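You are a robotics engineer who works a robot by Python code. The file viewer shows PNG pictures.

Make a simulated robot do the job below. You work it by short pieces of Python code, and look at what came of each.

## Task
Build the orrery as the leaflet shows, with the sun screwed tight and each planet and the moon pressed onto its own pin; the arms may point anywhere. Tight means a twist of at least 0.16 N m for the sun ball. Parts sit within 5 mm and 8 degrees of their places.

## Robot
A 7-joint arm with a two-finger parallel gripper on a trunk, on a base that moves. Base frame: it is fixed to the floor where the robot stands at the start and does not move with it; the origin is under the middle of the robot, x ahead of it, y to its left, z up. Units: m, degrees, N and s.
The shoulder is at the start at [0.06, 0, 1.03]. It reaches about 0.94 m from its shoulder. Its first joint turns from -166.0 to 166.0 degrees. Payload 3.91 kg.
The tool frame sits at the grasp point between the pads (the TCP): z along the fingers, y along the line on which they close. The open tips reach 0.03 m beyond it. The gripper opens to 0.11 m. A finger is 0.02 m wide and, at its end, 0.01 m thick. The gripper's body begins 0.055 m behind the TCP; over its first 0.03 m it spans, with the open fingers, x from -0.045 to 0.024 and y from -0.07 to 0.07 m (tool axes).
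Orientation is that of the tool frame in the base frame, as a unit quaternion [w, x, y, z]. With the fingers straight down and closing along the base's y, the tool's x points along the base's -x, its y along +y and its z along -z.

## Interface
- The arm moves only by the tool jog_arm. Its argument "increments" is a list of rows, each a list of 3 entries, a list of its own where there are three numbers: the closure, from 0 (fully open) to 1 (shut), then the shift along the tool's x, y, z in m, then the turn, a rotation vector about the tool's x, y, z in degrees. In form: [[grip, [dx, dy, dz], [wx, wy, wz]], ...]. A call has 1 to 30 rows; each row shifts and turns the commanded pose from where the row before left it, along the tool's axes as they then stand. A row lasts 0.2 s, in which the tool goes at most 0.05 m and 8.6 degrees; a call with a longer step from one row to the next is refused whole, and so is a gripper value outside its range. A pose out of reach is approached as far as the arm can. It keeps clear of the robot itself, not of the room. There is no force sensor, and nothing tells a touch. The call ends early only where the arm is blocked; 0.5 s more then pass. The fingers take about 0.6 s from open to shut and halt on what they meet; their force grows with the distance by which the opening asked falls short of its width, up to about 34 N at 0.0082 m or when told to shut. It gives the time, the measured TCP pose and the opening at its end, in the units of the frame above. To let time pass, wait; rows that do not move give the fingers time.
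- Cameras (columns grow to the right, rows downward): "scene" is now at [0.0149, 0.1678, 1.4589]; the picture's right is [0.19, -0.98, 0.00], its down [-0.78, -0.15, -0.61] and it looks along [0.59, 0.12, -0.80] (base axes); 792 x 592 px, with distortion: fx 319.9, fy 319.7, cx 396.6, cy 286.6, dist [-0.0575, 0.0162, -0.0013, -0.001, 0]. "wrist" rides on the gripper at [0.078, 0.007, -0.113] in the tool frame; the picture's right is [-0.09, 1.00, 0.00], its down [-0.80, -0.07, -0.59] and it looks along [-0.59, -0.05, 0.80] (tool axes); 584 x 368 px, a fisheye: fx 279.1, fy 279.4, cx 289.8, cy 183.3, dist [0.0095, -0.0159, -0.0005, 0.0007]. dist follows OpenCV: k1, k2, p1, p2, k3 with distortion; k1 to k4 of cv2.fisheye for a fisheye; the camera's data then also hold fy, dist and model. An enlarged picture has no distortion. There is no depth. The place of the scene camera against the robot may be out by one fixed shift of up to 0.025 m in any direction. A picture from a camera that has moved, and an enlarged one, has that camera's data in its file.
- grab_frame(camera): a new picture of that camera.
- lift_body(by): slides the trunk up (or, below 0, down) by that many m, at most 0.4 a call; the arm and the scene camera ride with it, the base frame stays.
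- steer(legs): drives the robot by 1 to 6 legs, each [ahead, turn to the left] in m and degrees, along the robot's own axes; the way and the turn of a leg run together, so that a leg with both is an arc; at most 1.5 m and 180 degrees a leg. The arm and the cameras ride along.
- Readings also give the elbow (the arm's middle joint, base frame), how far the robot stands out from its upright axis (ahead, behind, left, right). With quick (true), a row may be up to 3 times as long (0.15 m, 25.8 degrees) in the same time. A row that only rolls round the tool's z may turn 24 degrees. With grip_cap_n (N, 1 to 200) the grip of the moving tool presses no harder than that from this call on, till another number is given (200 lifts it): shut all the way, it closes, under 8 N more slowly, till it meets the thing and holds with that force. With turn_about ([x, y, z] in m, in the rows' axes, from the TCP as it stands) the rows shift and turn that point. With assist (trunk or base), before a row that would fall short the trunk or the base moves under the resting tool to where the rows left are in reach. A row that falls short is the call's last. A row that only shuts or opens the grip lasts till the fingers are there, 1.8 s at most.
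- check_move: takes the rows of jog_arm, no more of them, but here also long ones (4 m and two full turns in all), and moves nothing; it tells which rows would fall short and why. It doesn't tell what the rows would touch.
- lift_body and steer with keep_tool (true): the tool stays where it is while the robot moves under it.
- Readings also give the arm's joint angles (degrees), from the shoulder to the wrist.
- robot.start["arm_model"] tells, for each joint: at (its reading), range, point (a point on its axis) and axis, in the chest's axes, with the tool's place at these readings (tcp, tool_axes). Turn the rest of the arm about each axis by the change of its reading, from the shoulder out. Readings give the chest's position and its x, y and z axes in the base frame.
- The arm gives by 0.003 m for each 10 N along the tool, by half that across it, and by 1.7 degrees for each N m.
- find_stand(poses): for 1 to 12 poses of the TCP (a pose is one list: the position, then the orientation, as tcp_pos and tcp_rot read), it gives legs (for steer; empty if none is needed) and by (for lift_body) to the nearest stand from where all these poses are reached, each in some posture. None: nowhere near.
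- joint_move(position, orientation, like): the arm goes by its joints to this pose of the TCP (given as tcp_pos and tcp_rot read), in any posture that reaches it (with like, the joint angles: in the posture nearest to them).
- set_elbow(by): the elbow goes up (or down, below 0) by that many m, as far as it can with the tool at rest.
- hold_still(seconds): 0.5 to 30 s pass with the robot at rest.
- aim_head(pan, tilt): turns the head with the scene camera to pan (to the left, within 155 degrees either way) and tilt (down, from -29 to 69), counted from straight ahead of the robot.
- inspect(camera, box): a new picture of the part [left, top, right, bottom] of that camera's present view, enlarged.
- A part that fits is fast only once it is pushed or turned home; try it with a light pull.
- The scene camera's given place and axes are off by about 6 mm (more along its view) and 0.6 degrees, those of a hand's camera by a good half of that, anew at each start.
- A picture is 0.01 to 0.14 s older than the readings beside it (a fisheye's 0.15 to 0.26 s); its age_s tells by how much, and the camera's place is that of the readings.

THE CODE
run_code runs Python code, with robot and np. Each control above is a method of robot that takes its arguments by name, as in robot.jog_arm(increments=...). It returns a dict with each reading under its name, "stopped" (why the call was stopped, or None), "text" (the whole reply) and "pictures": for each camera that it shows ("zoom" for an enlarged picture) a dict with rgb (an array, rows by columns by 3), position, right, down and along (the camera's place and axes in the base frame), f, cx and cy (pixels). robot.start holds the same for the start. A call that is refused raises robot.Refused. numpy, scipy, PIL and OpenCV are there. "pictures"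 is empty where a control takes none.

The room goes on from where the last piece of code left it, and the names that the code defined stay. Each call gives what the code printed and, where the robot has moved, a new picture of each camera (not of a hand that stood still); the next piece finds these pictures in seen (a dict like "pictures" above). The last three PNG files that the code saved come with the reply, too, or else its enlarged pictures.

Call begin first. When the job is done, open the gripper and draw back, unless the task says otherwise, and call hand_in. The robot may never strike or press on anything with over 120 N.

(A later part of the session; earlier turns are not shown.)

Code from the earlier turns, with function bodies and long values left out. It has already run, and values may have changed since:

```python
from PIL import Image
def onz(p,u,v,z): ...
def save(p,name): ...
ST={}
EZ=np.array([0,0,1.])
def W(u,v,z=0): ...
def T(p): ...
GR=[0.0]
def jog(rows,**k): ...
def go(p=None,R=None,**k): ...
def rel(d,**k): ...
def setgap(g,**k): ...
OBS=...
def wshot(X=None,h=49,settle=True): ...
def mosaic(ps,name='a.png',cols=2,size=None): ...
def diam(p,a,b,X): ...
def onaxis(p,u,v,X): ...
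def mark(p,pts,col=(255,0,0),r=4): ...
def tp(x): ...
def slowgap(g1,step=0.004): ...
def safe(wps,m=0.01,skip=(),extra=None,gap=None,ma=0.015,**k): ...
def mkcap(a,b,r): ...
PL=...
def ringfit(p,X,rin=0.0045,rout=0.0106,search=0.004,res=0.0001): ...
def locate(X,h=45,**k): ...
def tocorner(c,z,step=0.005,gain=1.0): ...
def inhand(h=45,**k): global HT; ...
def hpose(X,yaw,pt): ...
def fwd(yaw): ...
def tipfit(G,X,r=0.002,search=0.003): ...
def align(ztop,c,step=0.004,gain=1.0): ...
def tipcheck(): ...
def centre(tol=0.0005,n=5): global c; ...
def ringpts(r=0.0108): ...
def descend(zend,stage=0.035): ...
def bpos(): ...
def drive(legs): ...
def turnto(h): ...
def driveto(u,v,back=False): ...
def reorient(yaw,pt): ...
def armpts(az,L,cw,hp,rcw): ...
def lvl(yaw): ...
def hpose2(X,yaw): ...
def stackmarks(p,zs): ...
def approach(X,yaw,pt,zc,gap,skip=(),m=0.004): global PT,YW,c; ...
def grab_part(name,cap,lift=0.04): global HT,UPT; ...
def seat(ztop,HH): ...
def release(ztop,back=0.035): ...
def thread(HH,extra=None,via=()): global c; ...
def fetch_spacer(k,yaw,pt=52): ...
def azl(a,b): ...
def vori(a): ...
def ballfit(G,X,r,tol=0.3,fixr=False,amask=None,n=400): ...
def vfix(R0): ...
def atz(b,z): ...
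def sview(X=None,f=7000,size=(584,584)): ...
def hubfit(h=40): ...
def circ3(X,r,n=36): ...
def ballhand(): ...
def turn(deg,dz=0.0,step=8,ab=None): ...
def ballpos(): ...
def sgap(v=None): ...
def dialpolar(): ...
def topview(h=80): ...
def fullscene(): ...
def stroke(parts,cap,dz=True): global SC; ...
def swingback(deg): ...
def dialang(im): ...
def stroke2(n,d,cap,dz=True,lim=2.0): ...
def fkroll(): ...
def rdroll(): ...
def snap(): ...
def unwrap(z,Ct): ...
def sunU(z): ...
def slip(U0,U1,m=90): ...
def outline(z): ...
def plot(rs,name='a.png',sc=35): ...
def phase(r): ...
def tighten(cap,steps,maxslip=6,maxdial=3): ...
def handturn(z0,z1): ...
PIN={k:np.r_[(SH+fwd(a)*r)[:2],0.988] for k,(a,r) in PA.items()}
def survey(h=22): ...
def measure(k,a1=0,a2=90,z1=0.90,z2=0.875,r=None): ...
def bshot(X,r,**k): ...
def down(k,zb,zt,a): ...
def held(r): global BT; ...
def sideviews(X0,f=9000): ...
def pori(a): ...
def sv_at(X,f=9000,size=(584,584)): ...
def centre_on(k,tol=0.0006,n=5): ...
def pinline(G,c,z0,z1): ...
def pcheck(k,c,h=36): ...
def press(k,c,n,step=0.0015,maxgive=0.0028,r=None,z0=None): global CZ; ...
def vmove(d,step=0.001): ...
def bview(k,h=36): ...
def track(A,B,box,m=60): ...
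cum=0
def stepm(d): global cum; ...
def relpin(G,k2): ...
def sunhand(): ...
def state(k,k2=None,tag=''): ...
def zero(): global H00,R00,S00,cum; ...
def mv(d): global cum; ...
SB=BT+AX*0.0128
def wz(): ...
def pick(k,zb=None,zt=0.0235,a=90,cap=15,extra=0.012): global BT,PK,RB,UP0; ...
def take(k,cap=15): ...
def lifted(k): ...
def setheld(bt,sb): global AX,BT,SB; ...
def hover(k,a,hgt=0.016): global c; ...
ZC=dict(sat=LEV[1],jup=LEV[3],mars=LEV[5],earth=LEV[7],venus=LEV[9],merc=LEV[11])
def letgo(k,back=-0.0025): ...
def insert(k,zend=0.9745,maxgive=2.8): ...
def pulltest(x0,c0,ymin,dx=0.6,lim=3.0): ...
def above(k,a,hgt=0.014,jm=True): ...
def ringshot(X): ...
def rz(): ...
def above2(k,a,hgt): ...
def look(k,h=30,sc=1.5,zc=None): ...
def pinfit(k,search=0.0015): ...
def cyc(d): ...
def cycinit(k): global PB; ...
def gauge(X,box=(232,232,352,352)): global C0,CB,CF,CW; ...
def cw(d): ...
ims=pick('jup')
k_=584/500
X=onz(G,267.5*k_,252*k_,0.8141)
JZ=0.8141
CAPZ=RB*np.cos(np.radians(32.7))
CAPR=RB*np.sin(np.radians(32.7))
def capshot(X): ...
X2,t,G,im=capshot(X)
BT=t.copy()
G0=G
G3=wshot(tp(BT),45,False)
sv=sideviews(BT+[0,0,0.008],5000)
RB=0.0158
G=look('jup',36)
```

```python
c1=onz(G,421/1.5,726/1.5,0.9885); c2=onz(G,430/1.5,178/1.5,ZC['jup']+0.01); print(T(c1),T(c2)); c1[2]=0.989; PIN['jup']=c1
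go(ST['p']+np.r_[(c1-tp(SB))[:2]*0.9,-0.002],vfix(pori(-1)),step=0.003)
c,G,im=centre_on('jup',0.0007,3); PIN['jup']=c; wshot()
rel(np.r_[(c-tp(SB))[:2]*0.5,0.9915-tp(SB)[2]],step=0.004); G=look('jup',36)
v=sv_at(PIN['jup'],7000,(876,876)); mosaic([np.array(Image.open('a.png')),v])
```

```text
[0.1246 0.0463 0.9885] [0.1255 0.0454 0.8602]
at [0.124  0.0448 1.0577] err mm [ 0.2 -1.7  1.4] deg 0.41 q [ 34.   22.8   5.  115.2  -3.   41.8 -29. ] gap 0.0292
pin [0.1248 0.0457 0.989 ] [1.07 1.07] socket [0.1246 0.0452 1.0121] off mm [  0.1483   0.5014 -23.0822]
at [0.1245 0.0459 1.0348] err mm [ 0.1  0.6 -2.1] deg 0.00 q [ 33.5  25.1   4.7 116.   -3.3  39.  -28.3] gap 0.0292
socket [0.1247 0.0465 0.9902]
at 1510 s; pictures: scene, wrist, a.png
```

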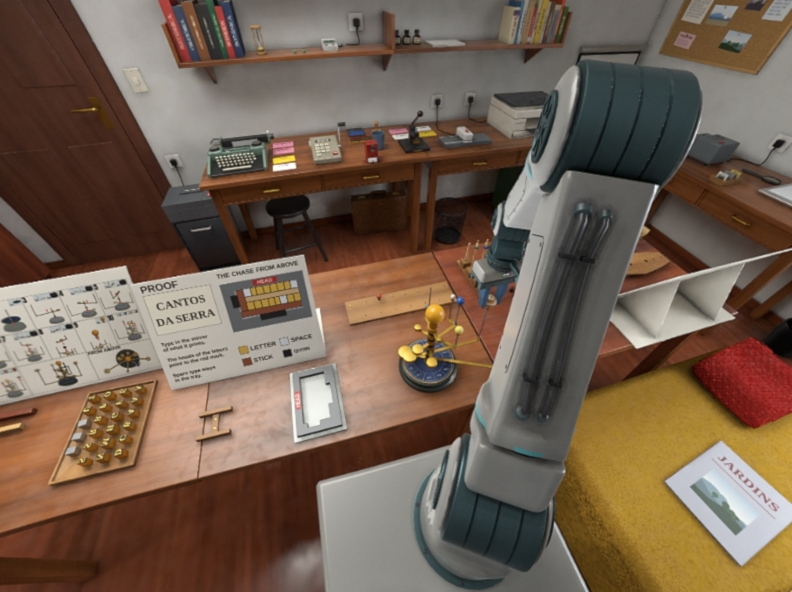

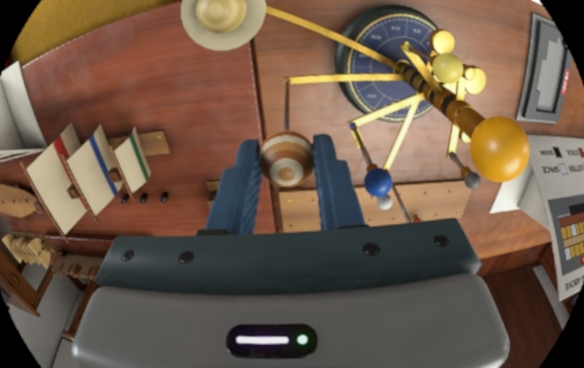

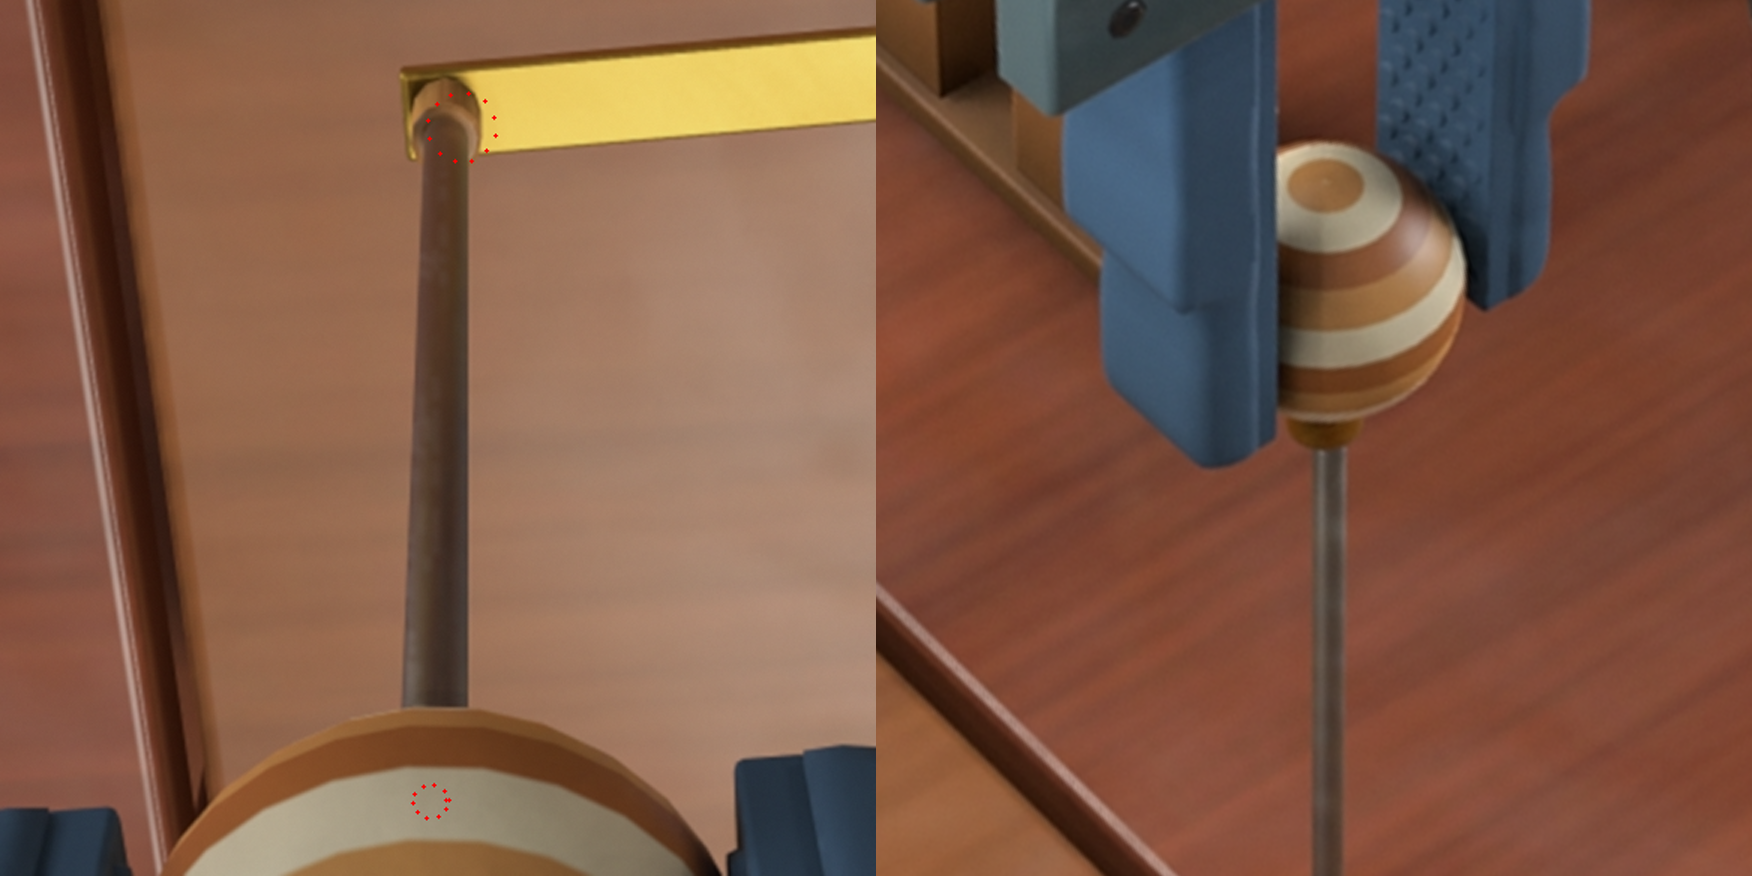

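```python
jog([[GR[0],[-0.0002,-0.0008,0.0],[0,0,0]]]); e,G1=pcheck('jup',c)
if np.linalg.norm(e)>0.0006: rel(e*0.7); e,G1=pcheck('jup',c)
assert np.linalg.norm(e)<0.0008
ims=insert('jup',zend=0.974); gauge(np.r_[PIN['jup'][:2],ZC['jup']+0.004],(258,240,328,328)); mosaic(ims+[np.array(Image.open('a.png'))],cols=3,size=(500,500))
```

```text
socket [0.1243 0.0448 0.9906] pin sideways 0.21 mm (width 3.9) fore/aft by reading 0.40 gap 0.0292
mm per px at collar 0.198 start [0.1243 0.0448 0.9906]
cmd  -3.0 z 0.9874 read [ 1.5  0.2 -3.2] give -0.2 collar mm [ 0.11 -0.01] ball [-0.01  0.  ]
cmd  -6.0 z 0.9851 read [ 1.2 -0.1 -5.5] give 0.5 collar mm [0.07 0.91] ball [ 0.01 -0.  ]
cmd  -9.0 z 0.9829 read [ 0.6 -0.1 -7.7] give 1.3 collar mm [0.02 1.87] ball [-0. -0.]
cmd -10.3 z 0.9817 read [ 1.   0.2 -8.9] give 1.3 collar mm [0.   2.24] ball [-0.01 -0.  ]
cmd -11.5 z 0.9796 read [  0.2  -0.1 -11. ] give 0.6 collar mm [0.02 2.62] ball [-0.01 -0.  ]
cmd -12.8 z 0.9792 read [  1.4   0.7 -11.4] give 1.4 collar mm [0.19 2.64] ball [-0.02 -0.  ]
cmd -14.1 z 0.9789 read [  1.7   0.2 -11.7] give 2.4 collar mm [0.93 2.55] ball [-0.03  0.  ]
cmd -15.3 z 0.9784 read [  1.8  -0.  -12.2] give 3.2 collar mm [1.45 2.46] ball [-0.12  0.05]
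stop
at 1522 s; pictures: scene, wrist, a.png
```

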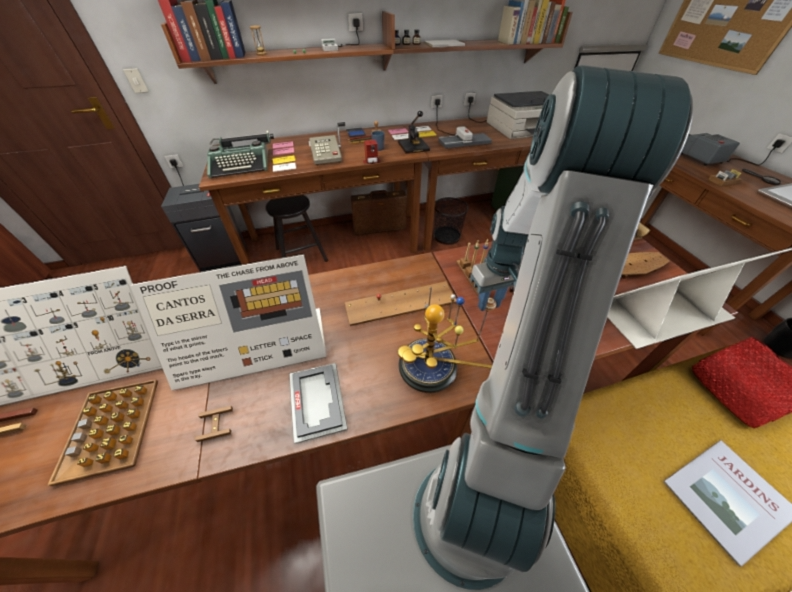

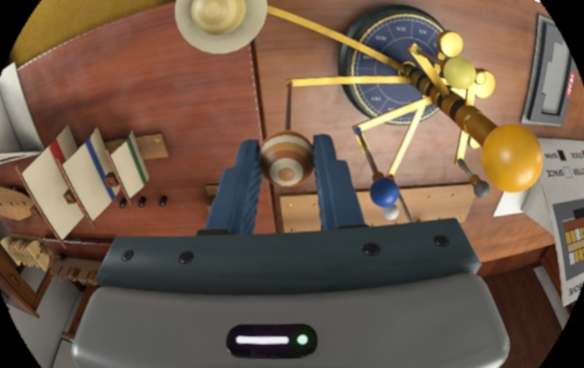

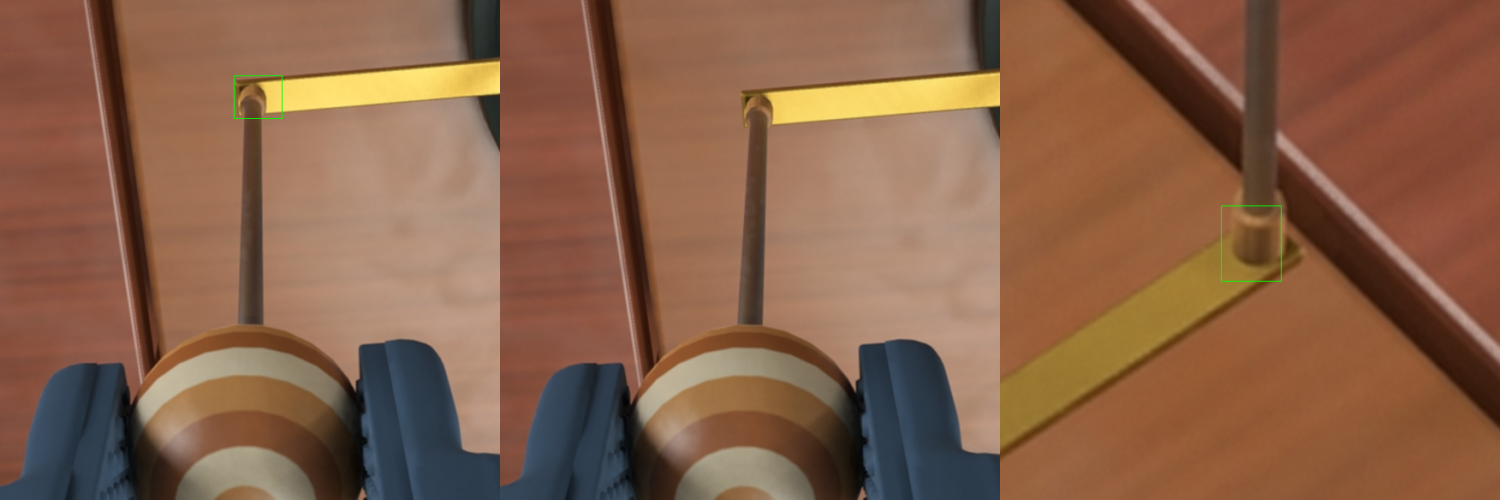

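```python
CB=(262,245,350,325)
for d in (-0.001,0.002,0.0015,0.001): cw(d)
for i in range(4):
    a,g=cw(0.0007)
    if a[0]<-0.6: break
```

```text
cmd -16.3 z 0.9773 read [  0.9  -1.3 -13.3] give 3.0 collar mm [2.16 2.42] ball [-0.21  0.11]
      gauge mm [0.31 0.48]
cmd -14.3 z 0.9772 read [  1.   -0.1 -13.4] give 1.0 collar mm [1.65 2.45] ball [-0.24  0.12]
      gauge mm [ 0.04 -0.04]
cmd -12.8 z 0.9787 read [  0.9  -0.3 -11.9] give 0.9 collar mm [1.39 2.57] ball [-0.21  0.11]
      gauge mm [ 0.01 -0.38]
cmd -11.8 z 0.9790 read [  0.7   0.4 -11.6] give 0.2 collar mm [1.06 2.54] ball [-0.17  0.09]
      gauge mm [ 0.   -0.78]
cmd -11.1 z 0.9793 read [  0.9   0.7 -11.4] give -0.2 collar mm [0.7  2.56] ball [-0.12  0.07]
      gauge mm [-0.01 -1.06]
cmd -10.4 z 0.9808 read [ 1.1  0.9 -9.8] give 0.6 collar mm [-0.33  2.58] ball [ 0.03 -0.  ]
      gauge mm [ 0.31 -1.94]
cmd  -9.7 z 0.9807 read [ 1.   0.9 -9.9] give -0.1 collar mm [-0.36  2.56] ball [ 0.04 -0.  ]
      gauge mm [ 0.25 -1.83]
cmd  -9.0 z 0.9829 read [ 1.9 -0.3 -7.7] give 1.3 collar mm [0.31 1.7 ] ball [ 0.06 -0.01]
      gauge mm [ 0.3  -1.28]
at 1530 s; pictures: scene, wrist, 4097_zoom.png, 4100_zoom.png, 4102_zoom.png
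```

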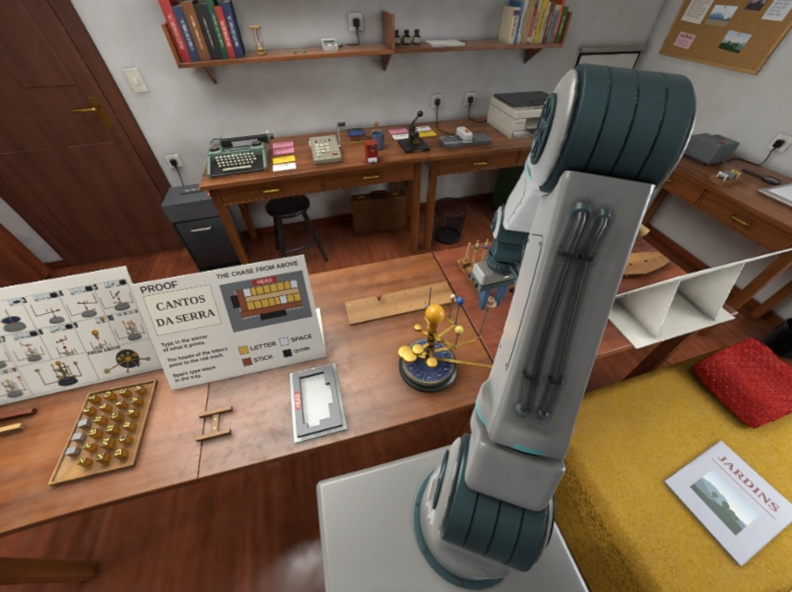

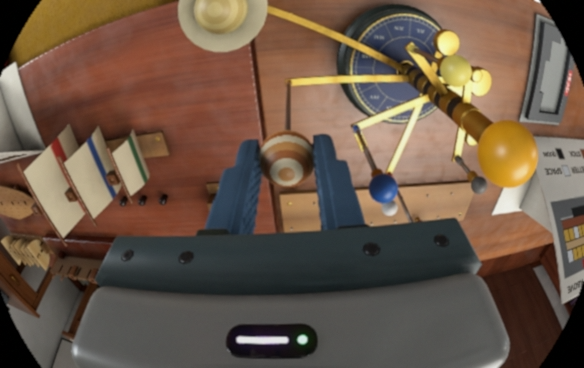

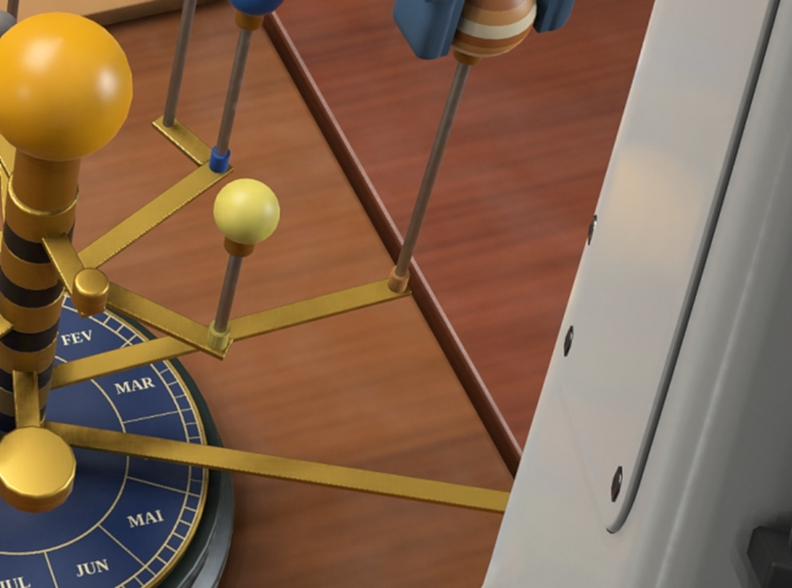

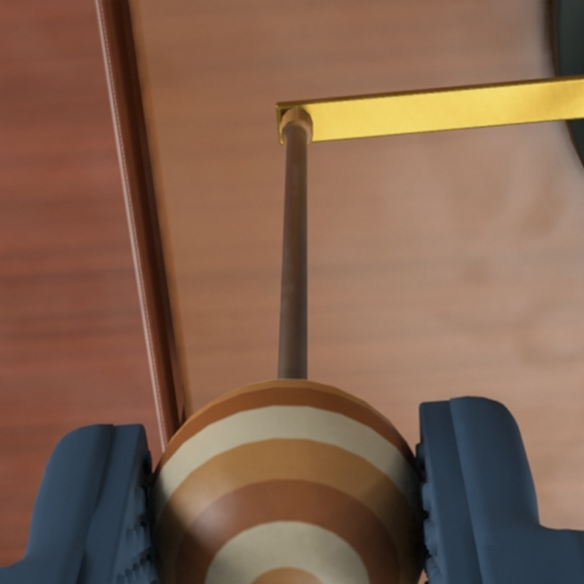

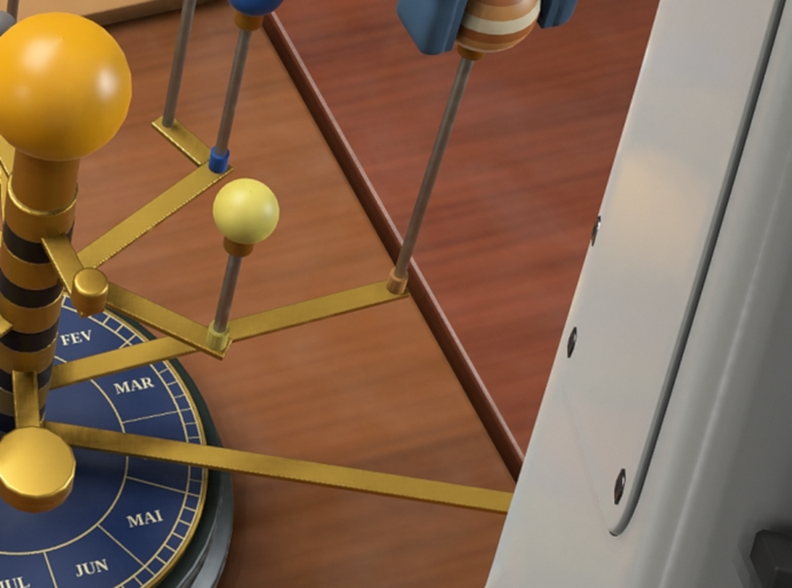

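```python
for d in (0.0045,-0.003,-0.0025,-0.001,-0.001,-0.0015,-0.0015,-0.001): cw(d)
print('pull')
for d in (0.002,0.0015,0.001): cw(d)
while cum<-10.3:
    a,g=cw(0.0006)
    if g[1]<-1.65: break
```

```text
cmd  -4.5 z 0.9862 read [ 1.4  0.4 -4.4] give 0.1 collar mm [-0.38  0.57] ball [ 0.06 -0.01]
      gauge mm [ 0.13 -1.57]
cmd  -7.5 z 0.9838 read [ 0.5  0.1 -6.8] give 0.7 collar mm [-0.39  1.68] ball [ 0.05 -0.01]
      gauge mm [ 0.44 -1.28]
cmd -10.0 z 0.9817 read [ 1.   0.  -8.9] give 1.2 collar mm [-0.33  2.11] ball [ 0.06 -0.01]
      gauge mm [ 0.46 -1.26]
cmd -11.0 z 0.9806 read [  0.7   0.7 -10. ] give 1.1 collar mm [-0.33  2.41] ball [ 0.05 -0.01]
      gauge mm [ 0.44 -1.28]
cmd -12.0 z 0.9796 read [  1.2   0.6 -11. ] give 1.0 collar mm [-0.36  2.73] ball [ 0.04 -0.01]
      gauge mm [ 0.44 -1.29]
cmd -13.5 z 0.9796 read [  0.5   0.4 -11. ] give 2.5 collar mm [0.23 2.67] ball [ 0.03 -0.01]
      gauge mm [ 0.41 -0.83]
cmd -15.0 z 0.9781 read [  1.2  -0.9 -12.6] give 2.5 collar mm [1.02 2.47] ball [-0.08  0.05]
      gauge mm [ 0.08 -0.4 ]
cmd -16.0 z 0.9780 read [  0.9  -2.  -12.6] give 3.4 collar mm [1.79 2.39] ball [-0.19  0.11]
      gauge mm [0.18 0.21]
pull
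cmd -14.0 z 0.9777 read [  1.5  -0.2 -13. ] give 1.1 collar mm [1.49 2.4 ] ball [-0.2   0.12]
      gauge mm [-0.02 -0.18]
cmd -12.5 z 0.9792 read [  0.7   1.  -11.4] give 1.2 collar mm [1.06 2.43] ball [-0.17  0.11]
      gauge mm [-0.25 -0.92]
cmd -11.5 z 0.9795 read [  0.8   1.1 -11.1] give 0.5 collar mm [0.81 2.45] ball [-0.13  0.09]
      gauge mm [-0.19 -1.07]
cmd -10.9 z 0.9798 read [  1.5   1.1 -10.8] give 0.1 collar mm [-0.31  2.85] ball [ 0.02 -0.  ]
      gauge mm [ 0.42 -1.72]
at 1544 s; pictures: scene, wrist, 4158_zoom.png, 4161_zoom.png, 4163_zoom.png
```

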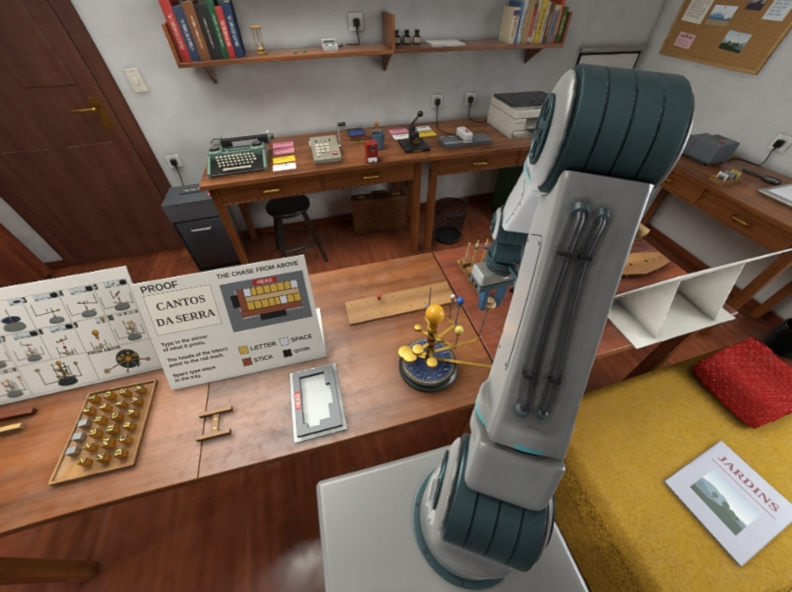

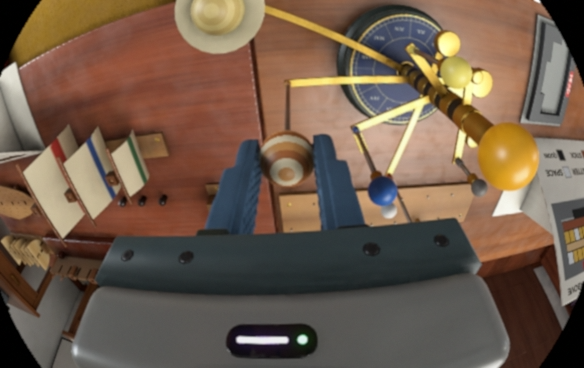

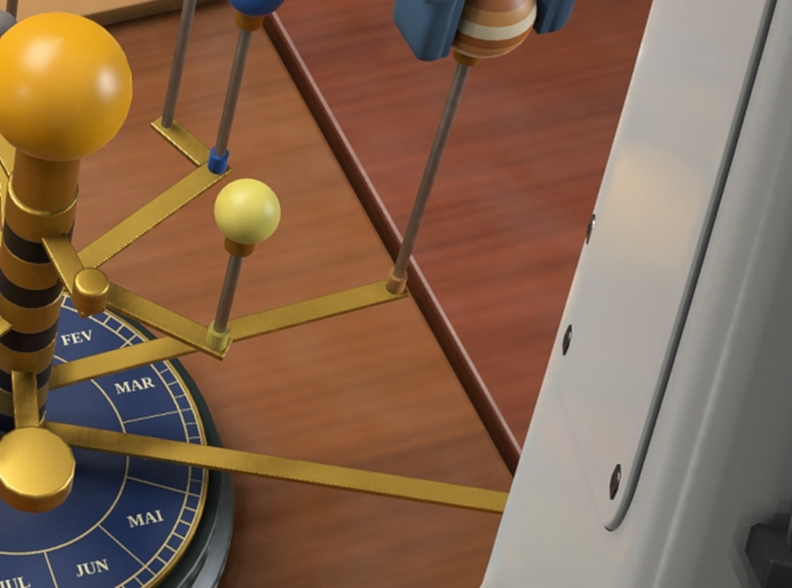

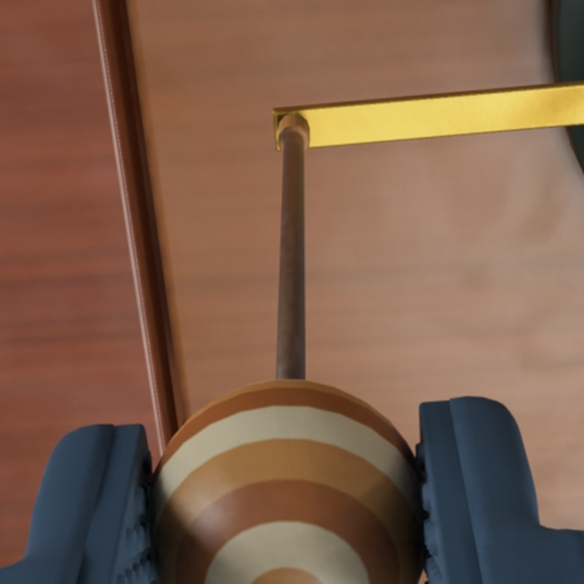

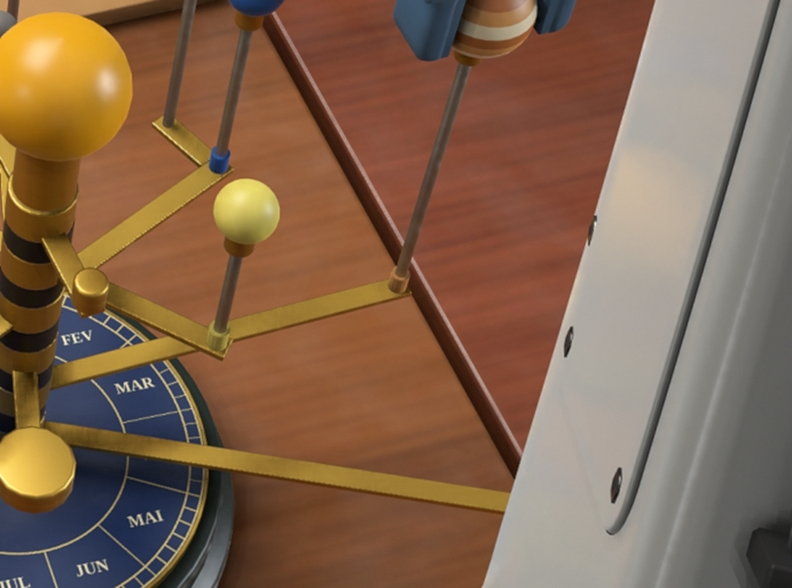

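```python
import inspect as _i
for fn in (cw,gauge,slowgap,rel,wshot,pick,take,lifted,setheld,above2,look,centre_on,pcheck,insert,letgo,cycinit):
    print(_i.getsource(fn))
print(cum, tp(), ST.keys())
print(OBS, PIN, ZC, PL)
```

```text
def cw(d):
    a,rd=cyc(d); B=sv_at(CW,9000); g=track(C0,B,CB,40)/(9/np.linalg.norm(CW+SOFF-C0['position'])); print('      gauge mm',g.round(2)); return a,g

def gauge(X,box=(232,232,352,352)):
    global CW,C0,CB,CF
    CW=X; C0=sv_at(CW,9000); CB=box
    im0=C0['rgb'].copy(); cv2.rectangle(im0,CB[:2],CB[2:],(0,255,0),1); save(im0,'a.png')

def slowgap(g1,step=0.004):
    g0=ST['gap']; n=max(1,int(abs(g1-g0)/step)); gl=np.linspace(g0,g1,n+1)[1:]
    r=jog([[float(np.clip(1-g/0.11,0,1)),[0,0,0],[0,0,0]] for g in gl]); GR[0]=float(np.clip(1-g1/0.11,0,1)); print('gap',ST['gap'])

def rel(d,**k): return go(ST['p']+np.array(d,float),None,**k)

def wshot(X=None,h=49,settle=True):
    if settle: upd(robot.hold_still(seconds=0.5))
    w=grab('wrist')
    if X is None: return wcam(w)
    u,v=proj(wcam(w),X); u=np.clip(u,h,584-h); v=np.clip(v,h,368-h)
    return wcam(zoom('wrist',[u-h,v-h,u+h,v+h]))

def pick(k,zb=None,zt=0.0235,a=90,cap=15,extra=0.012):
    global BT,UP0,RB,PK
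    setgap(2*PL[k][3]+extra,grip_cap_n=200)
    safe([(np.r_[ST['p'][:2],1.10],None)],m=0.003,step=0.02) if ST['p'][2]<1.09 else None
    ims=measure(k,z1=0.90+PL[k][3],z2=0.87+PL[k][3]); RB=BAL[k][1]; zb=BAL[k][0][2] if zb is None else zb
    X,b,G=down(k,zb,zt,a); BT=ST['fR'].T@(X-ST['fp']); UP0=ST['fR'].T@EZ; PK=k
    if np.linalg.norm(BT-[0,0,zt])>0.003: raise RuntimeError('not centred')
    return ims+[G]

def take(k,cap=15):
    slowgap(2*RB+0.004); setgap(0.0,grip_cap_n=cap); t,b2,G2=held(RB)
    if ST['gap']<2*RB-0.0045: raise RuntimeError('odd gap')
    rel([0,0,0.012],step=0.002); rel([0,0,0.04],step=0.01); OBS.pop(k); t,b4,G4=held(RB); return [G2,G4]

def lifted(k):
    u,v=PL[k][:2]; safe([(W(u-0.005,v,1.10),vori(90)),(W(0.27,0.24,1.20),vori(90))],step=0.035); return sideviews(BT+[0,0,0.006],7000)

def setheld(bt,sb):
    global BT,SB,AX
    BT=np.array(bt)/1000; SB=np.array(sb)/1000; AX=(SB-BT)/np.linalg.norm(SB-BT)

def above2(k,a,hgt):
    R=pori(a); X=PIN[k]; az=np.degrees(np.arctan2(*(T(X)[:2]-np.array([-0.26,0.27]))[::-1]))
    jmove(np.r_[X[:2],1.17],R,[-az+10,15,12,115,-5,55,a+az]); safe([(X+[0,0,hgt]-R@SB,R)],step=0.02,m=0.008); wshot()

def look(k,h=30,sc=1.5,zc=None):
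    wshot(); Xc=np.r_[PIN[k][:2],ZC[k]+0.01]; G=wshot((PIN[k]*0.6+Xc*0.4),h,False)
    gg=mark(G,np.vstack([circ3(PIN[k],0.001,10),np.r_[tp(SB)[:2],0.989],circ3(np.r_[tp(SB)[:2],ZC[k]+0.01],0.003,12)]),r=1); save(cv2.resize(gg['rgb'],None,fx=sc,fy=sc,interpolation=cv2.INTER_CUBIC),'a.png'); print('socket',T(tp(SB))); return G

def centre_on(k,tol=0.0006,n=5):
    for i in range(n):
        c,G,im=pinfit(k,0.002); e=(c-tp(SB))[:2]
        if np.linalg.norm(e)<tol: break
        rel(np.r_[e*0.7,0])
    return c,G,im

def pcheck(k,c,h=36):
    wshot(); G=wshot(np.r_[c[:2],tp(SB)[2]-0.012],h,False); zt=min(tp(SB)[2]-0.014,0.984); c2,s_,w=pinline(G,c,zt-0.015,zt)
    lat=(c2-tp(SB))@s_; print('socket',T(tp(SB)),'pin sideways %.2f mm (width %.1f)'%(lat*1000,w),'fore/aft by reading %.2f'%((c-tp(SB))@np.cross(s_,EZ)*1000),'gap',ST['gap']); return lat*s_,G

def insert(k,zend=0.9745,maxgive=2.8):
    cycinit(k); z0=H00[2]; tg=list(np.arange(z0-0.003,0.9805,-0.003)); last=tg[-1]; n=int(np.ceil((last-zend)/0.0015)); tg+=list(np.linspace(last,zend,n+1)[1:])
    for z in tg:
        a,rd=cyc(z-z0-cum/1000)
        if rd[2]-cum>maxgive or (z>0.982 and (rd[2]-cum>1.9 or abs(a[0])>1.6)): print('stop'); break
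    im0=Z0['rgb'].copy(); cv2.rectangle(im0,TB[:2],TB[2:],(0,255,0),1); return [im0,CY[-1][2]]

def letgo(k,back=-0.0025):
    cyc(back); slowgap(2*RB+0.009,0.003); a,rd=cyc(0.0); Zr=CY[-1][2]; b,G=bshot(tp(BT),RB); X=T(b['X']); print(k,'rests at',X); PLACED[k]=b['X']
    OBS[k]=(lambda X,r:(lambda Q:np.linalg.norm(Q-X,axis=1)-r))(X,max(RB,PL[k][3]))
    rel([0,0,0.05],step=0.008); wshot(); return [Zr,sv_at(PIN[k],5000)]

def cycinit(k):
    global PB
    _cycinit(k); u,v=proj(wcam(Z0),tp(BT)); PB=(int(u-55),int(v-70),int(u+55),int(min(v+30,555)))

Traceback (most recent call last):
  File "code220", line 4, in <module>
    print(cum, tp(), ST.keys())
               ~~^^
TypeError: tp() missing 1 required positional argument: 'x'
at 1544 s; pictures: none, as the robot has not moved
```

```python
print(cum, ST['p'], ST['gap'])
print(OBS.keys(), PIN, ZC, PL)
for i in range(2): cw(-0.001)
```

```text
-10.940505204477278 [ 0.7404 -0.1345  1.0251] 0.0292
dict_keys(['table', 'proof', 'orrery', 'stand', 'shaft', 'chase', 'type', 'abacus', 'board', 'peg6', 'peg5', 'peg4', 'peg3', 'peg2', 'peg1', 'mars', 'proofback', 'orreryback', 'aSat', 'stack', 'sticks', 'quoins', 'aJup', 'aMars', 'aEarth', 'aMoonpin', 'aVenus', 'aMerc', 'sun', 'moon', 'earth', 'venus', 'merc', 'sat']) {'sat': array([ 0.6676, -0.1825,  0.989 ]), 'jup': array([ 0.7399, -0.1351,  0.989 ]), 'mars': array([0.8095, 0.    , 0.989 ]), 'earth': array([ 0.7541, -0.0688,  0.989 ]), 'moon': array([ 0.7723, -0.0531,  0.989 ]), 'venus': array([ 0.666 , -0.0526,  0.989 ]), 'merc': array([0.7393, 0.0142, 0.989 ])} {'sat': 0.8251999999999999, 'jup': 0.8502, 'mars': 0.8752, 'earth': 0.9002, 'venus': 0.9252, 'merc': 0.9502} {'moon': (0.3985, 0.084, 0.802, 0.006), 'earth': (0.398, 0.1292, 0.8081, 0.0098), 'jup': (0.398, 0.1741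, 0.8141, 0.016), 'venus': (0.3977, 0.219, 0.8079, 0.0096), 'mars': (0.3977, 0.2638, 0.804, 0.0078), 'merc': (0.3977, 0.309, 0.803, 0.007), 'sat': (0.396, 0.36, 0.811, 0.022), 'sun': (0.3975, 0.033, 0.8396, 0.0222)}
cmd -11.9 z 0.9797 read [  1.    0.4 -11. ] give 1.0 collar mm [-0.13  2.78] ball [ 0.02 -0.  ]
      gauge mm [ 0.44 -1.29]
cmd -12.9 z 0.9782 read [  0.8   0.4 -12.4] give 0.6 collar mm [0.14 2.75] ball [0.   0.01]
      gauge mm [ 0.45 -0.89]
at 1546 s; pictures: scene, wrist, 4169_zoom.png, 4172_zoom.png, 4174_zoom.png
```

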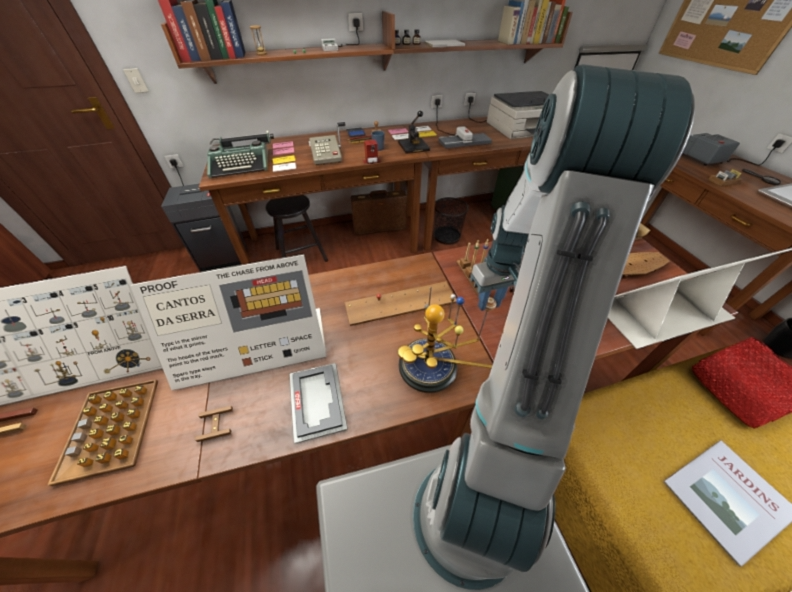

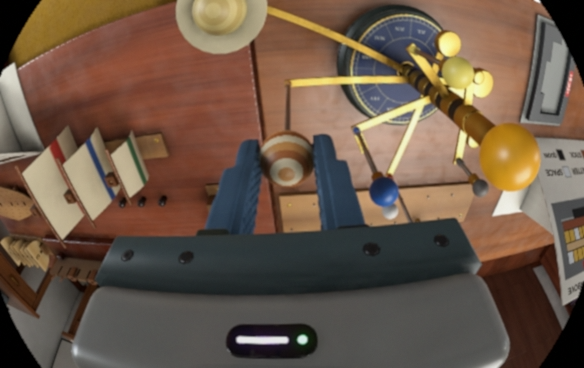

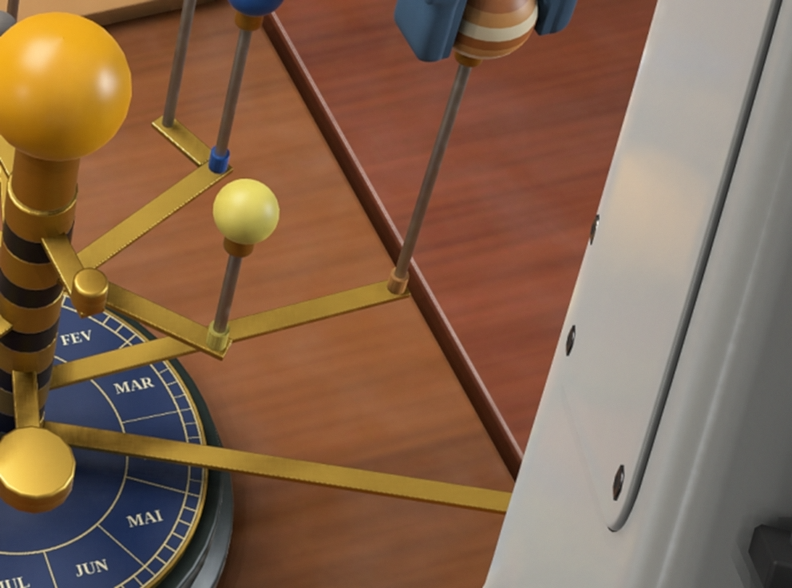

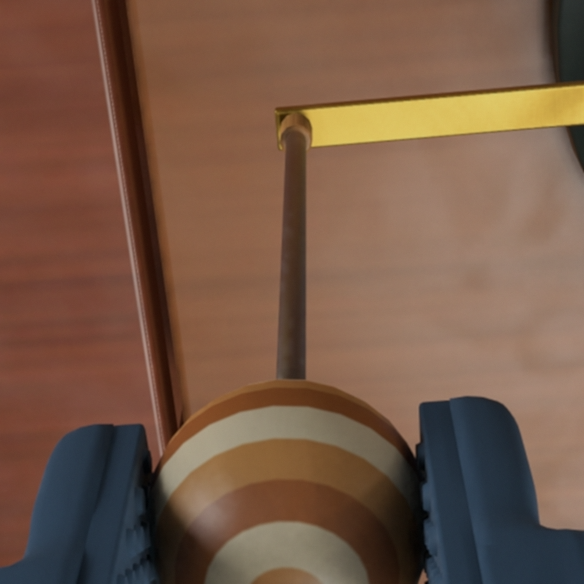

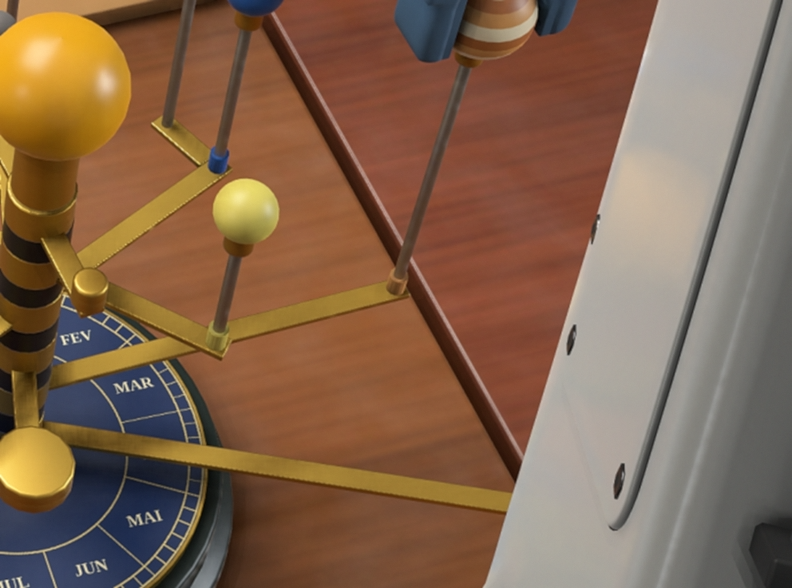

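```python
cw(0.0006)
slowgap(0.041,0.003); cw(0.0)
Xj=T(np.r_[PIN['jup'][:2],1.0025]); OBS['jup']=(lambda X,r:(lambda Q:np.linalg.norm(Q-X,axis=1)-r))(Xj,0.016)
rel([0,0,0.05],step=0.008); wshot(); B=sv_at(PIN['jup'],5000); save(B['rgb'],'a.png')
```

```text
cmd -12.3 z 0.9784 read [  0.8   0.4 -12.3] give 0.1 collar mm [0.12 2.77] ball [-0.    0.01]
      gauge mm [ 0.44 -1.03]
gap 0.0412
cmd -12.3 z 0.9782 read [  0.9   0.5 -12.5] give -0.1 collar mm [-0.01  2.76] ball [-0.07  0.01]
      gauge mm [ 0.38 -0.96]
at [0.1265 0.0461 1.0746] err mm [1.2 0.9 1.8] deg 0.11 q [ 33.8  21.2   4.9 114.   -2.5  44.8 -29.1] gap 0.0412
at 1551 s; pictures: scene, wrist, a.png
```

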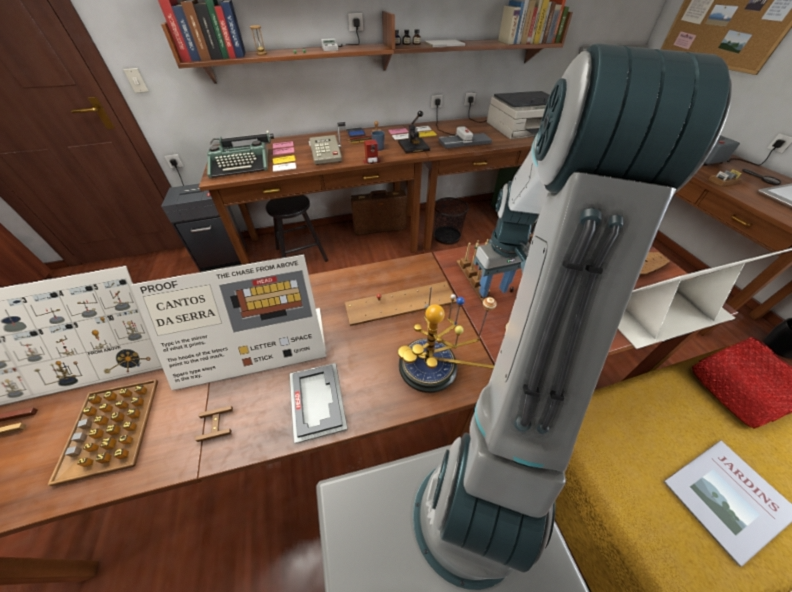

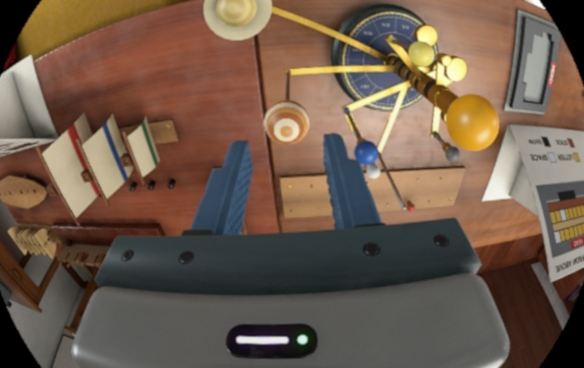

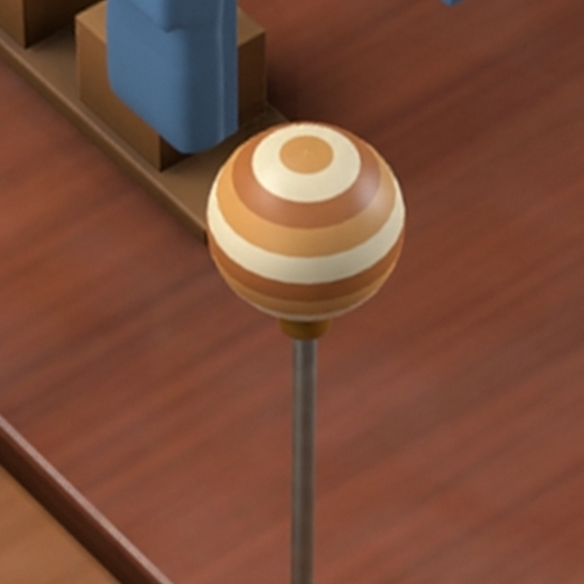

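```python
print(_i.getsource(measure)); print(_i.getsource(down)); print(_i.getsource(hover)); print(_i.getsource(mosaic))
safe([(np.r_[ST['p'][:2],1.14],None)],m=0.003,step=0.02)
ims=pick('mars')
save(mosaic([x['rgb'] if isinstance(x,dict) else x for x in ims]),'a.png')
```

```text
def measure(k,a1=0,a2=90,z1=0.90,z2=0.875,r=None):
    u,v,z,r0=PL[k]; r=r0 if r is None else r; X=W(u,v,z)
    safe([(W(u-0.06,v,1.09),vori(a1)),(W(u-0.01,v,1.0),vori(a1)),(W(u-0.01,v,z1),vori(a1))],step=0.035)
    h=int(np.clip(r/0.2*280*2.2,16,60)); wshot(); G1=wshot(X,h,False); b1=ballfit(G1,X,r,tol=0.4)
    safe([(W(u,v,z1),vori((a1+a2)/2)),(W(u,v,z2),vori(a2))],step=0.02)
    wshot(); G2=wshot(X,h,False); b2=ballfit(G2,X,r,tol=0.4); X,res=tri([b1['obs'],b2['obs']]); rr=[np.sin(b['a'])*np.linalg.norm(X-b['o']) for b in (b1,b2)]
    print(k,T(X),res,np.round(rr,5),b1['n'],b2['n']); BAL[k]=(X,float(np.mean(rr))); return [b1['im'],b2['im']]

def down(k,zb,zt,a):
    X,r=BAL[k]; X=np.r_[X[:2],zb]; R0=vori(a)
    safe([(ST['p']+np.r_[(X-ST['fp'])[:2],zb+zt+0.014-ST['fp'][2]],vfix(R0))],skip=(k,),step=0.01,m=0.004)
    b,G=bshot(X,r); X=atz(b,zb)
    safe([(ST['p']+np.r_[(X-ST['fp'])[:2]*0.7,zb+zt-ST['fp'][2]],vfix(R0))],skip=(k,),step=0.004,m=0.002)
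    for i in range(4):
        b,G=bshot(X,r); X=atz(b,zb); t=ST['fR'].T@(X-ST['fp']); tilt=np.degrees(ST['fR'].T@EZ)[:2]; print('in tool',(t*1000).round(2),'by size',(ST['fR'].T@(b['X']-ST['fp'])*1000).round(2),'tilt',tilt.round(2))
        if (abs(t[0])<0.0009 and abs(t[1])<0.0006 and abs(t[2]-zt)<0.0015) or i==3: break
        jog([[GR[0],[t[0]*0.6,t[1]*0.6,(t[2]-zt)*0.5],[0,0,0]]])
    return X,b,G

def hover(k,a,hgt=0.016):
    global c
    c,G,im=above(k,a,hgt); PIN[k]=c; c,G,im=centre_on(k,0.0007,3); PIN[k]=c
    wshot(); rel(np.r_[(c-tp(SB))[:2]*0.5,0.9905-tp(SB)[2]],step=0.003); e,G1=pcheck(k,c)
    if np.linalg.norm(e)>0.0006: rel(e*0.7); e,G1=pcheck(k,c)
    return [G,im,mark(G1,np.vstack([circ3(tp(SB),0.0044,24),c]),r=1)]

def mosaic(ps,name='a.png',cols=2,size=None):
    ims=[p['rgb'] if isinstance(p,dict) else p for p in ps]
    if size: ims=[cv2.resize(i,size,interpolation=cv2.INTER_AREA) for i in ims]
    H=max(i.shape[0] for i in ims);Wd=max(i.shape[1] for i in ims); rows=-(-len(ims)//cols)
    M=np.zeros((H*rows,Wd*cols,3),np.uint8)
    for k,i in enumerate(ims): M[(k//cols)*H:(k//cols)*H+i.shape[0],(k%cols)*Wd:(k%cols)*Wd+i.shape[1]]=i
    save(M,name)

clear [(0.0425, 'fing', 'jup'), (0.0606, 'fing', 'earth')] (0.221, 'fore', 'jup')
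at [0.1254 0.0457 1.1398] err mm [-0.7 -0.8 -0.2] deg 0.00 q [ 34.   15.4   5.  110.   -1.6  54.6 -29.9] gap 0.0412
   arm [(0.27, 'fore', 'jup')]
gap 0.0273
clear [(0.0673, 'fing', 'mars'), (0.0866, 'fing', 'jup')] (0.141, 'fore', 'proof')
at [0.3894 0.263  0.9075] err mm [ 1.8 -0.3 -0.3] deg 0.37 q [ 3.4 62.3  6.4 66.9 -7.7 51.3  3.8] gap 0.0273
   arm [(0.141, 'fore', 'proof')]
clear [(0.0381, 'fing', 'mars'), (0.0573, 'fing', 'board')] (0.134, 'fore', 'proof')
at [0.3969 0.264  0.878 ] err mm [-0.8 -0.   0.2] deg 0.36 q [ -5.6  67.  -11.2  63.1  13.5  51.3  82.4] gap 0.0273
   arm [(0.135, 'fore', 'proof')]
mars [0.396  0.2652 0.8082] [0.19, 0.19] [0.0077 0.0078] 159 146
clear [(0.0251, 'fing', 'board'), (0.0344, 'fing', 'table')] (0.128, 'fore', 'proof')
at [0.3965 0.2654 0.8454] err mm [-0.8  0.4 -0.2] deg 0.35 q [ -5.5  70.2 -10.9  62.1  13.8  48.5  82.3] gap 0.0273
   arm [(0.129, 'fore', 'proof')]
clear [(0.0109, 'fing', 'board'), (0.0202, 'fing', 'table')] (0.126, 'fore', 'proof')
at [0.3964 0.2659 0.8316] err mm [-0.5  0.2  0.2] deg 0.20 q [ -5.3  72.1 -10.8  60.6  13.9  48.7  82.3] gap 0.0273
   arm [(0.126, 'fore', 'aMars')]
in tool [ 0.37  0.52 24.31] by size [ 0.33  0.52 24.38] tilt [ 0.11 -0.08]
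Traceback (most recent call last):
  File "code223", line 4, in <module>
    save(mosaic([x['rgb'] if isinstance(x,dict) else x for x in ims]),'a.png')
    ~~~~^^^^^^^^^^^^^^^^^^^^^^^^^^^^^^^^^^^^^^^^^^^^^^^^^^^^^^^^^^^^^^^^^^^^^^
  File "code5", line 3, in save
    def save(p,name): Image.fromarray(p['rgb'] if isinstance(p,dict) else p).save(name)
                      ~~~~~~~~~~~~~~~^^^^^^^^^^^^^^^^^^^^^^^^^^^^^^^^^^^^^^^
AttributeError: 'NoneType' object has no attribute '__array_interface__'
at 1563 s; pictures: scene, wrist, a.png
```

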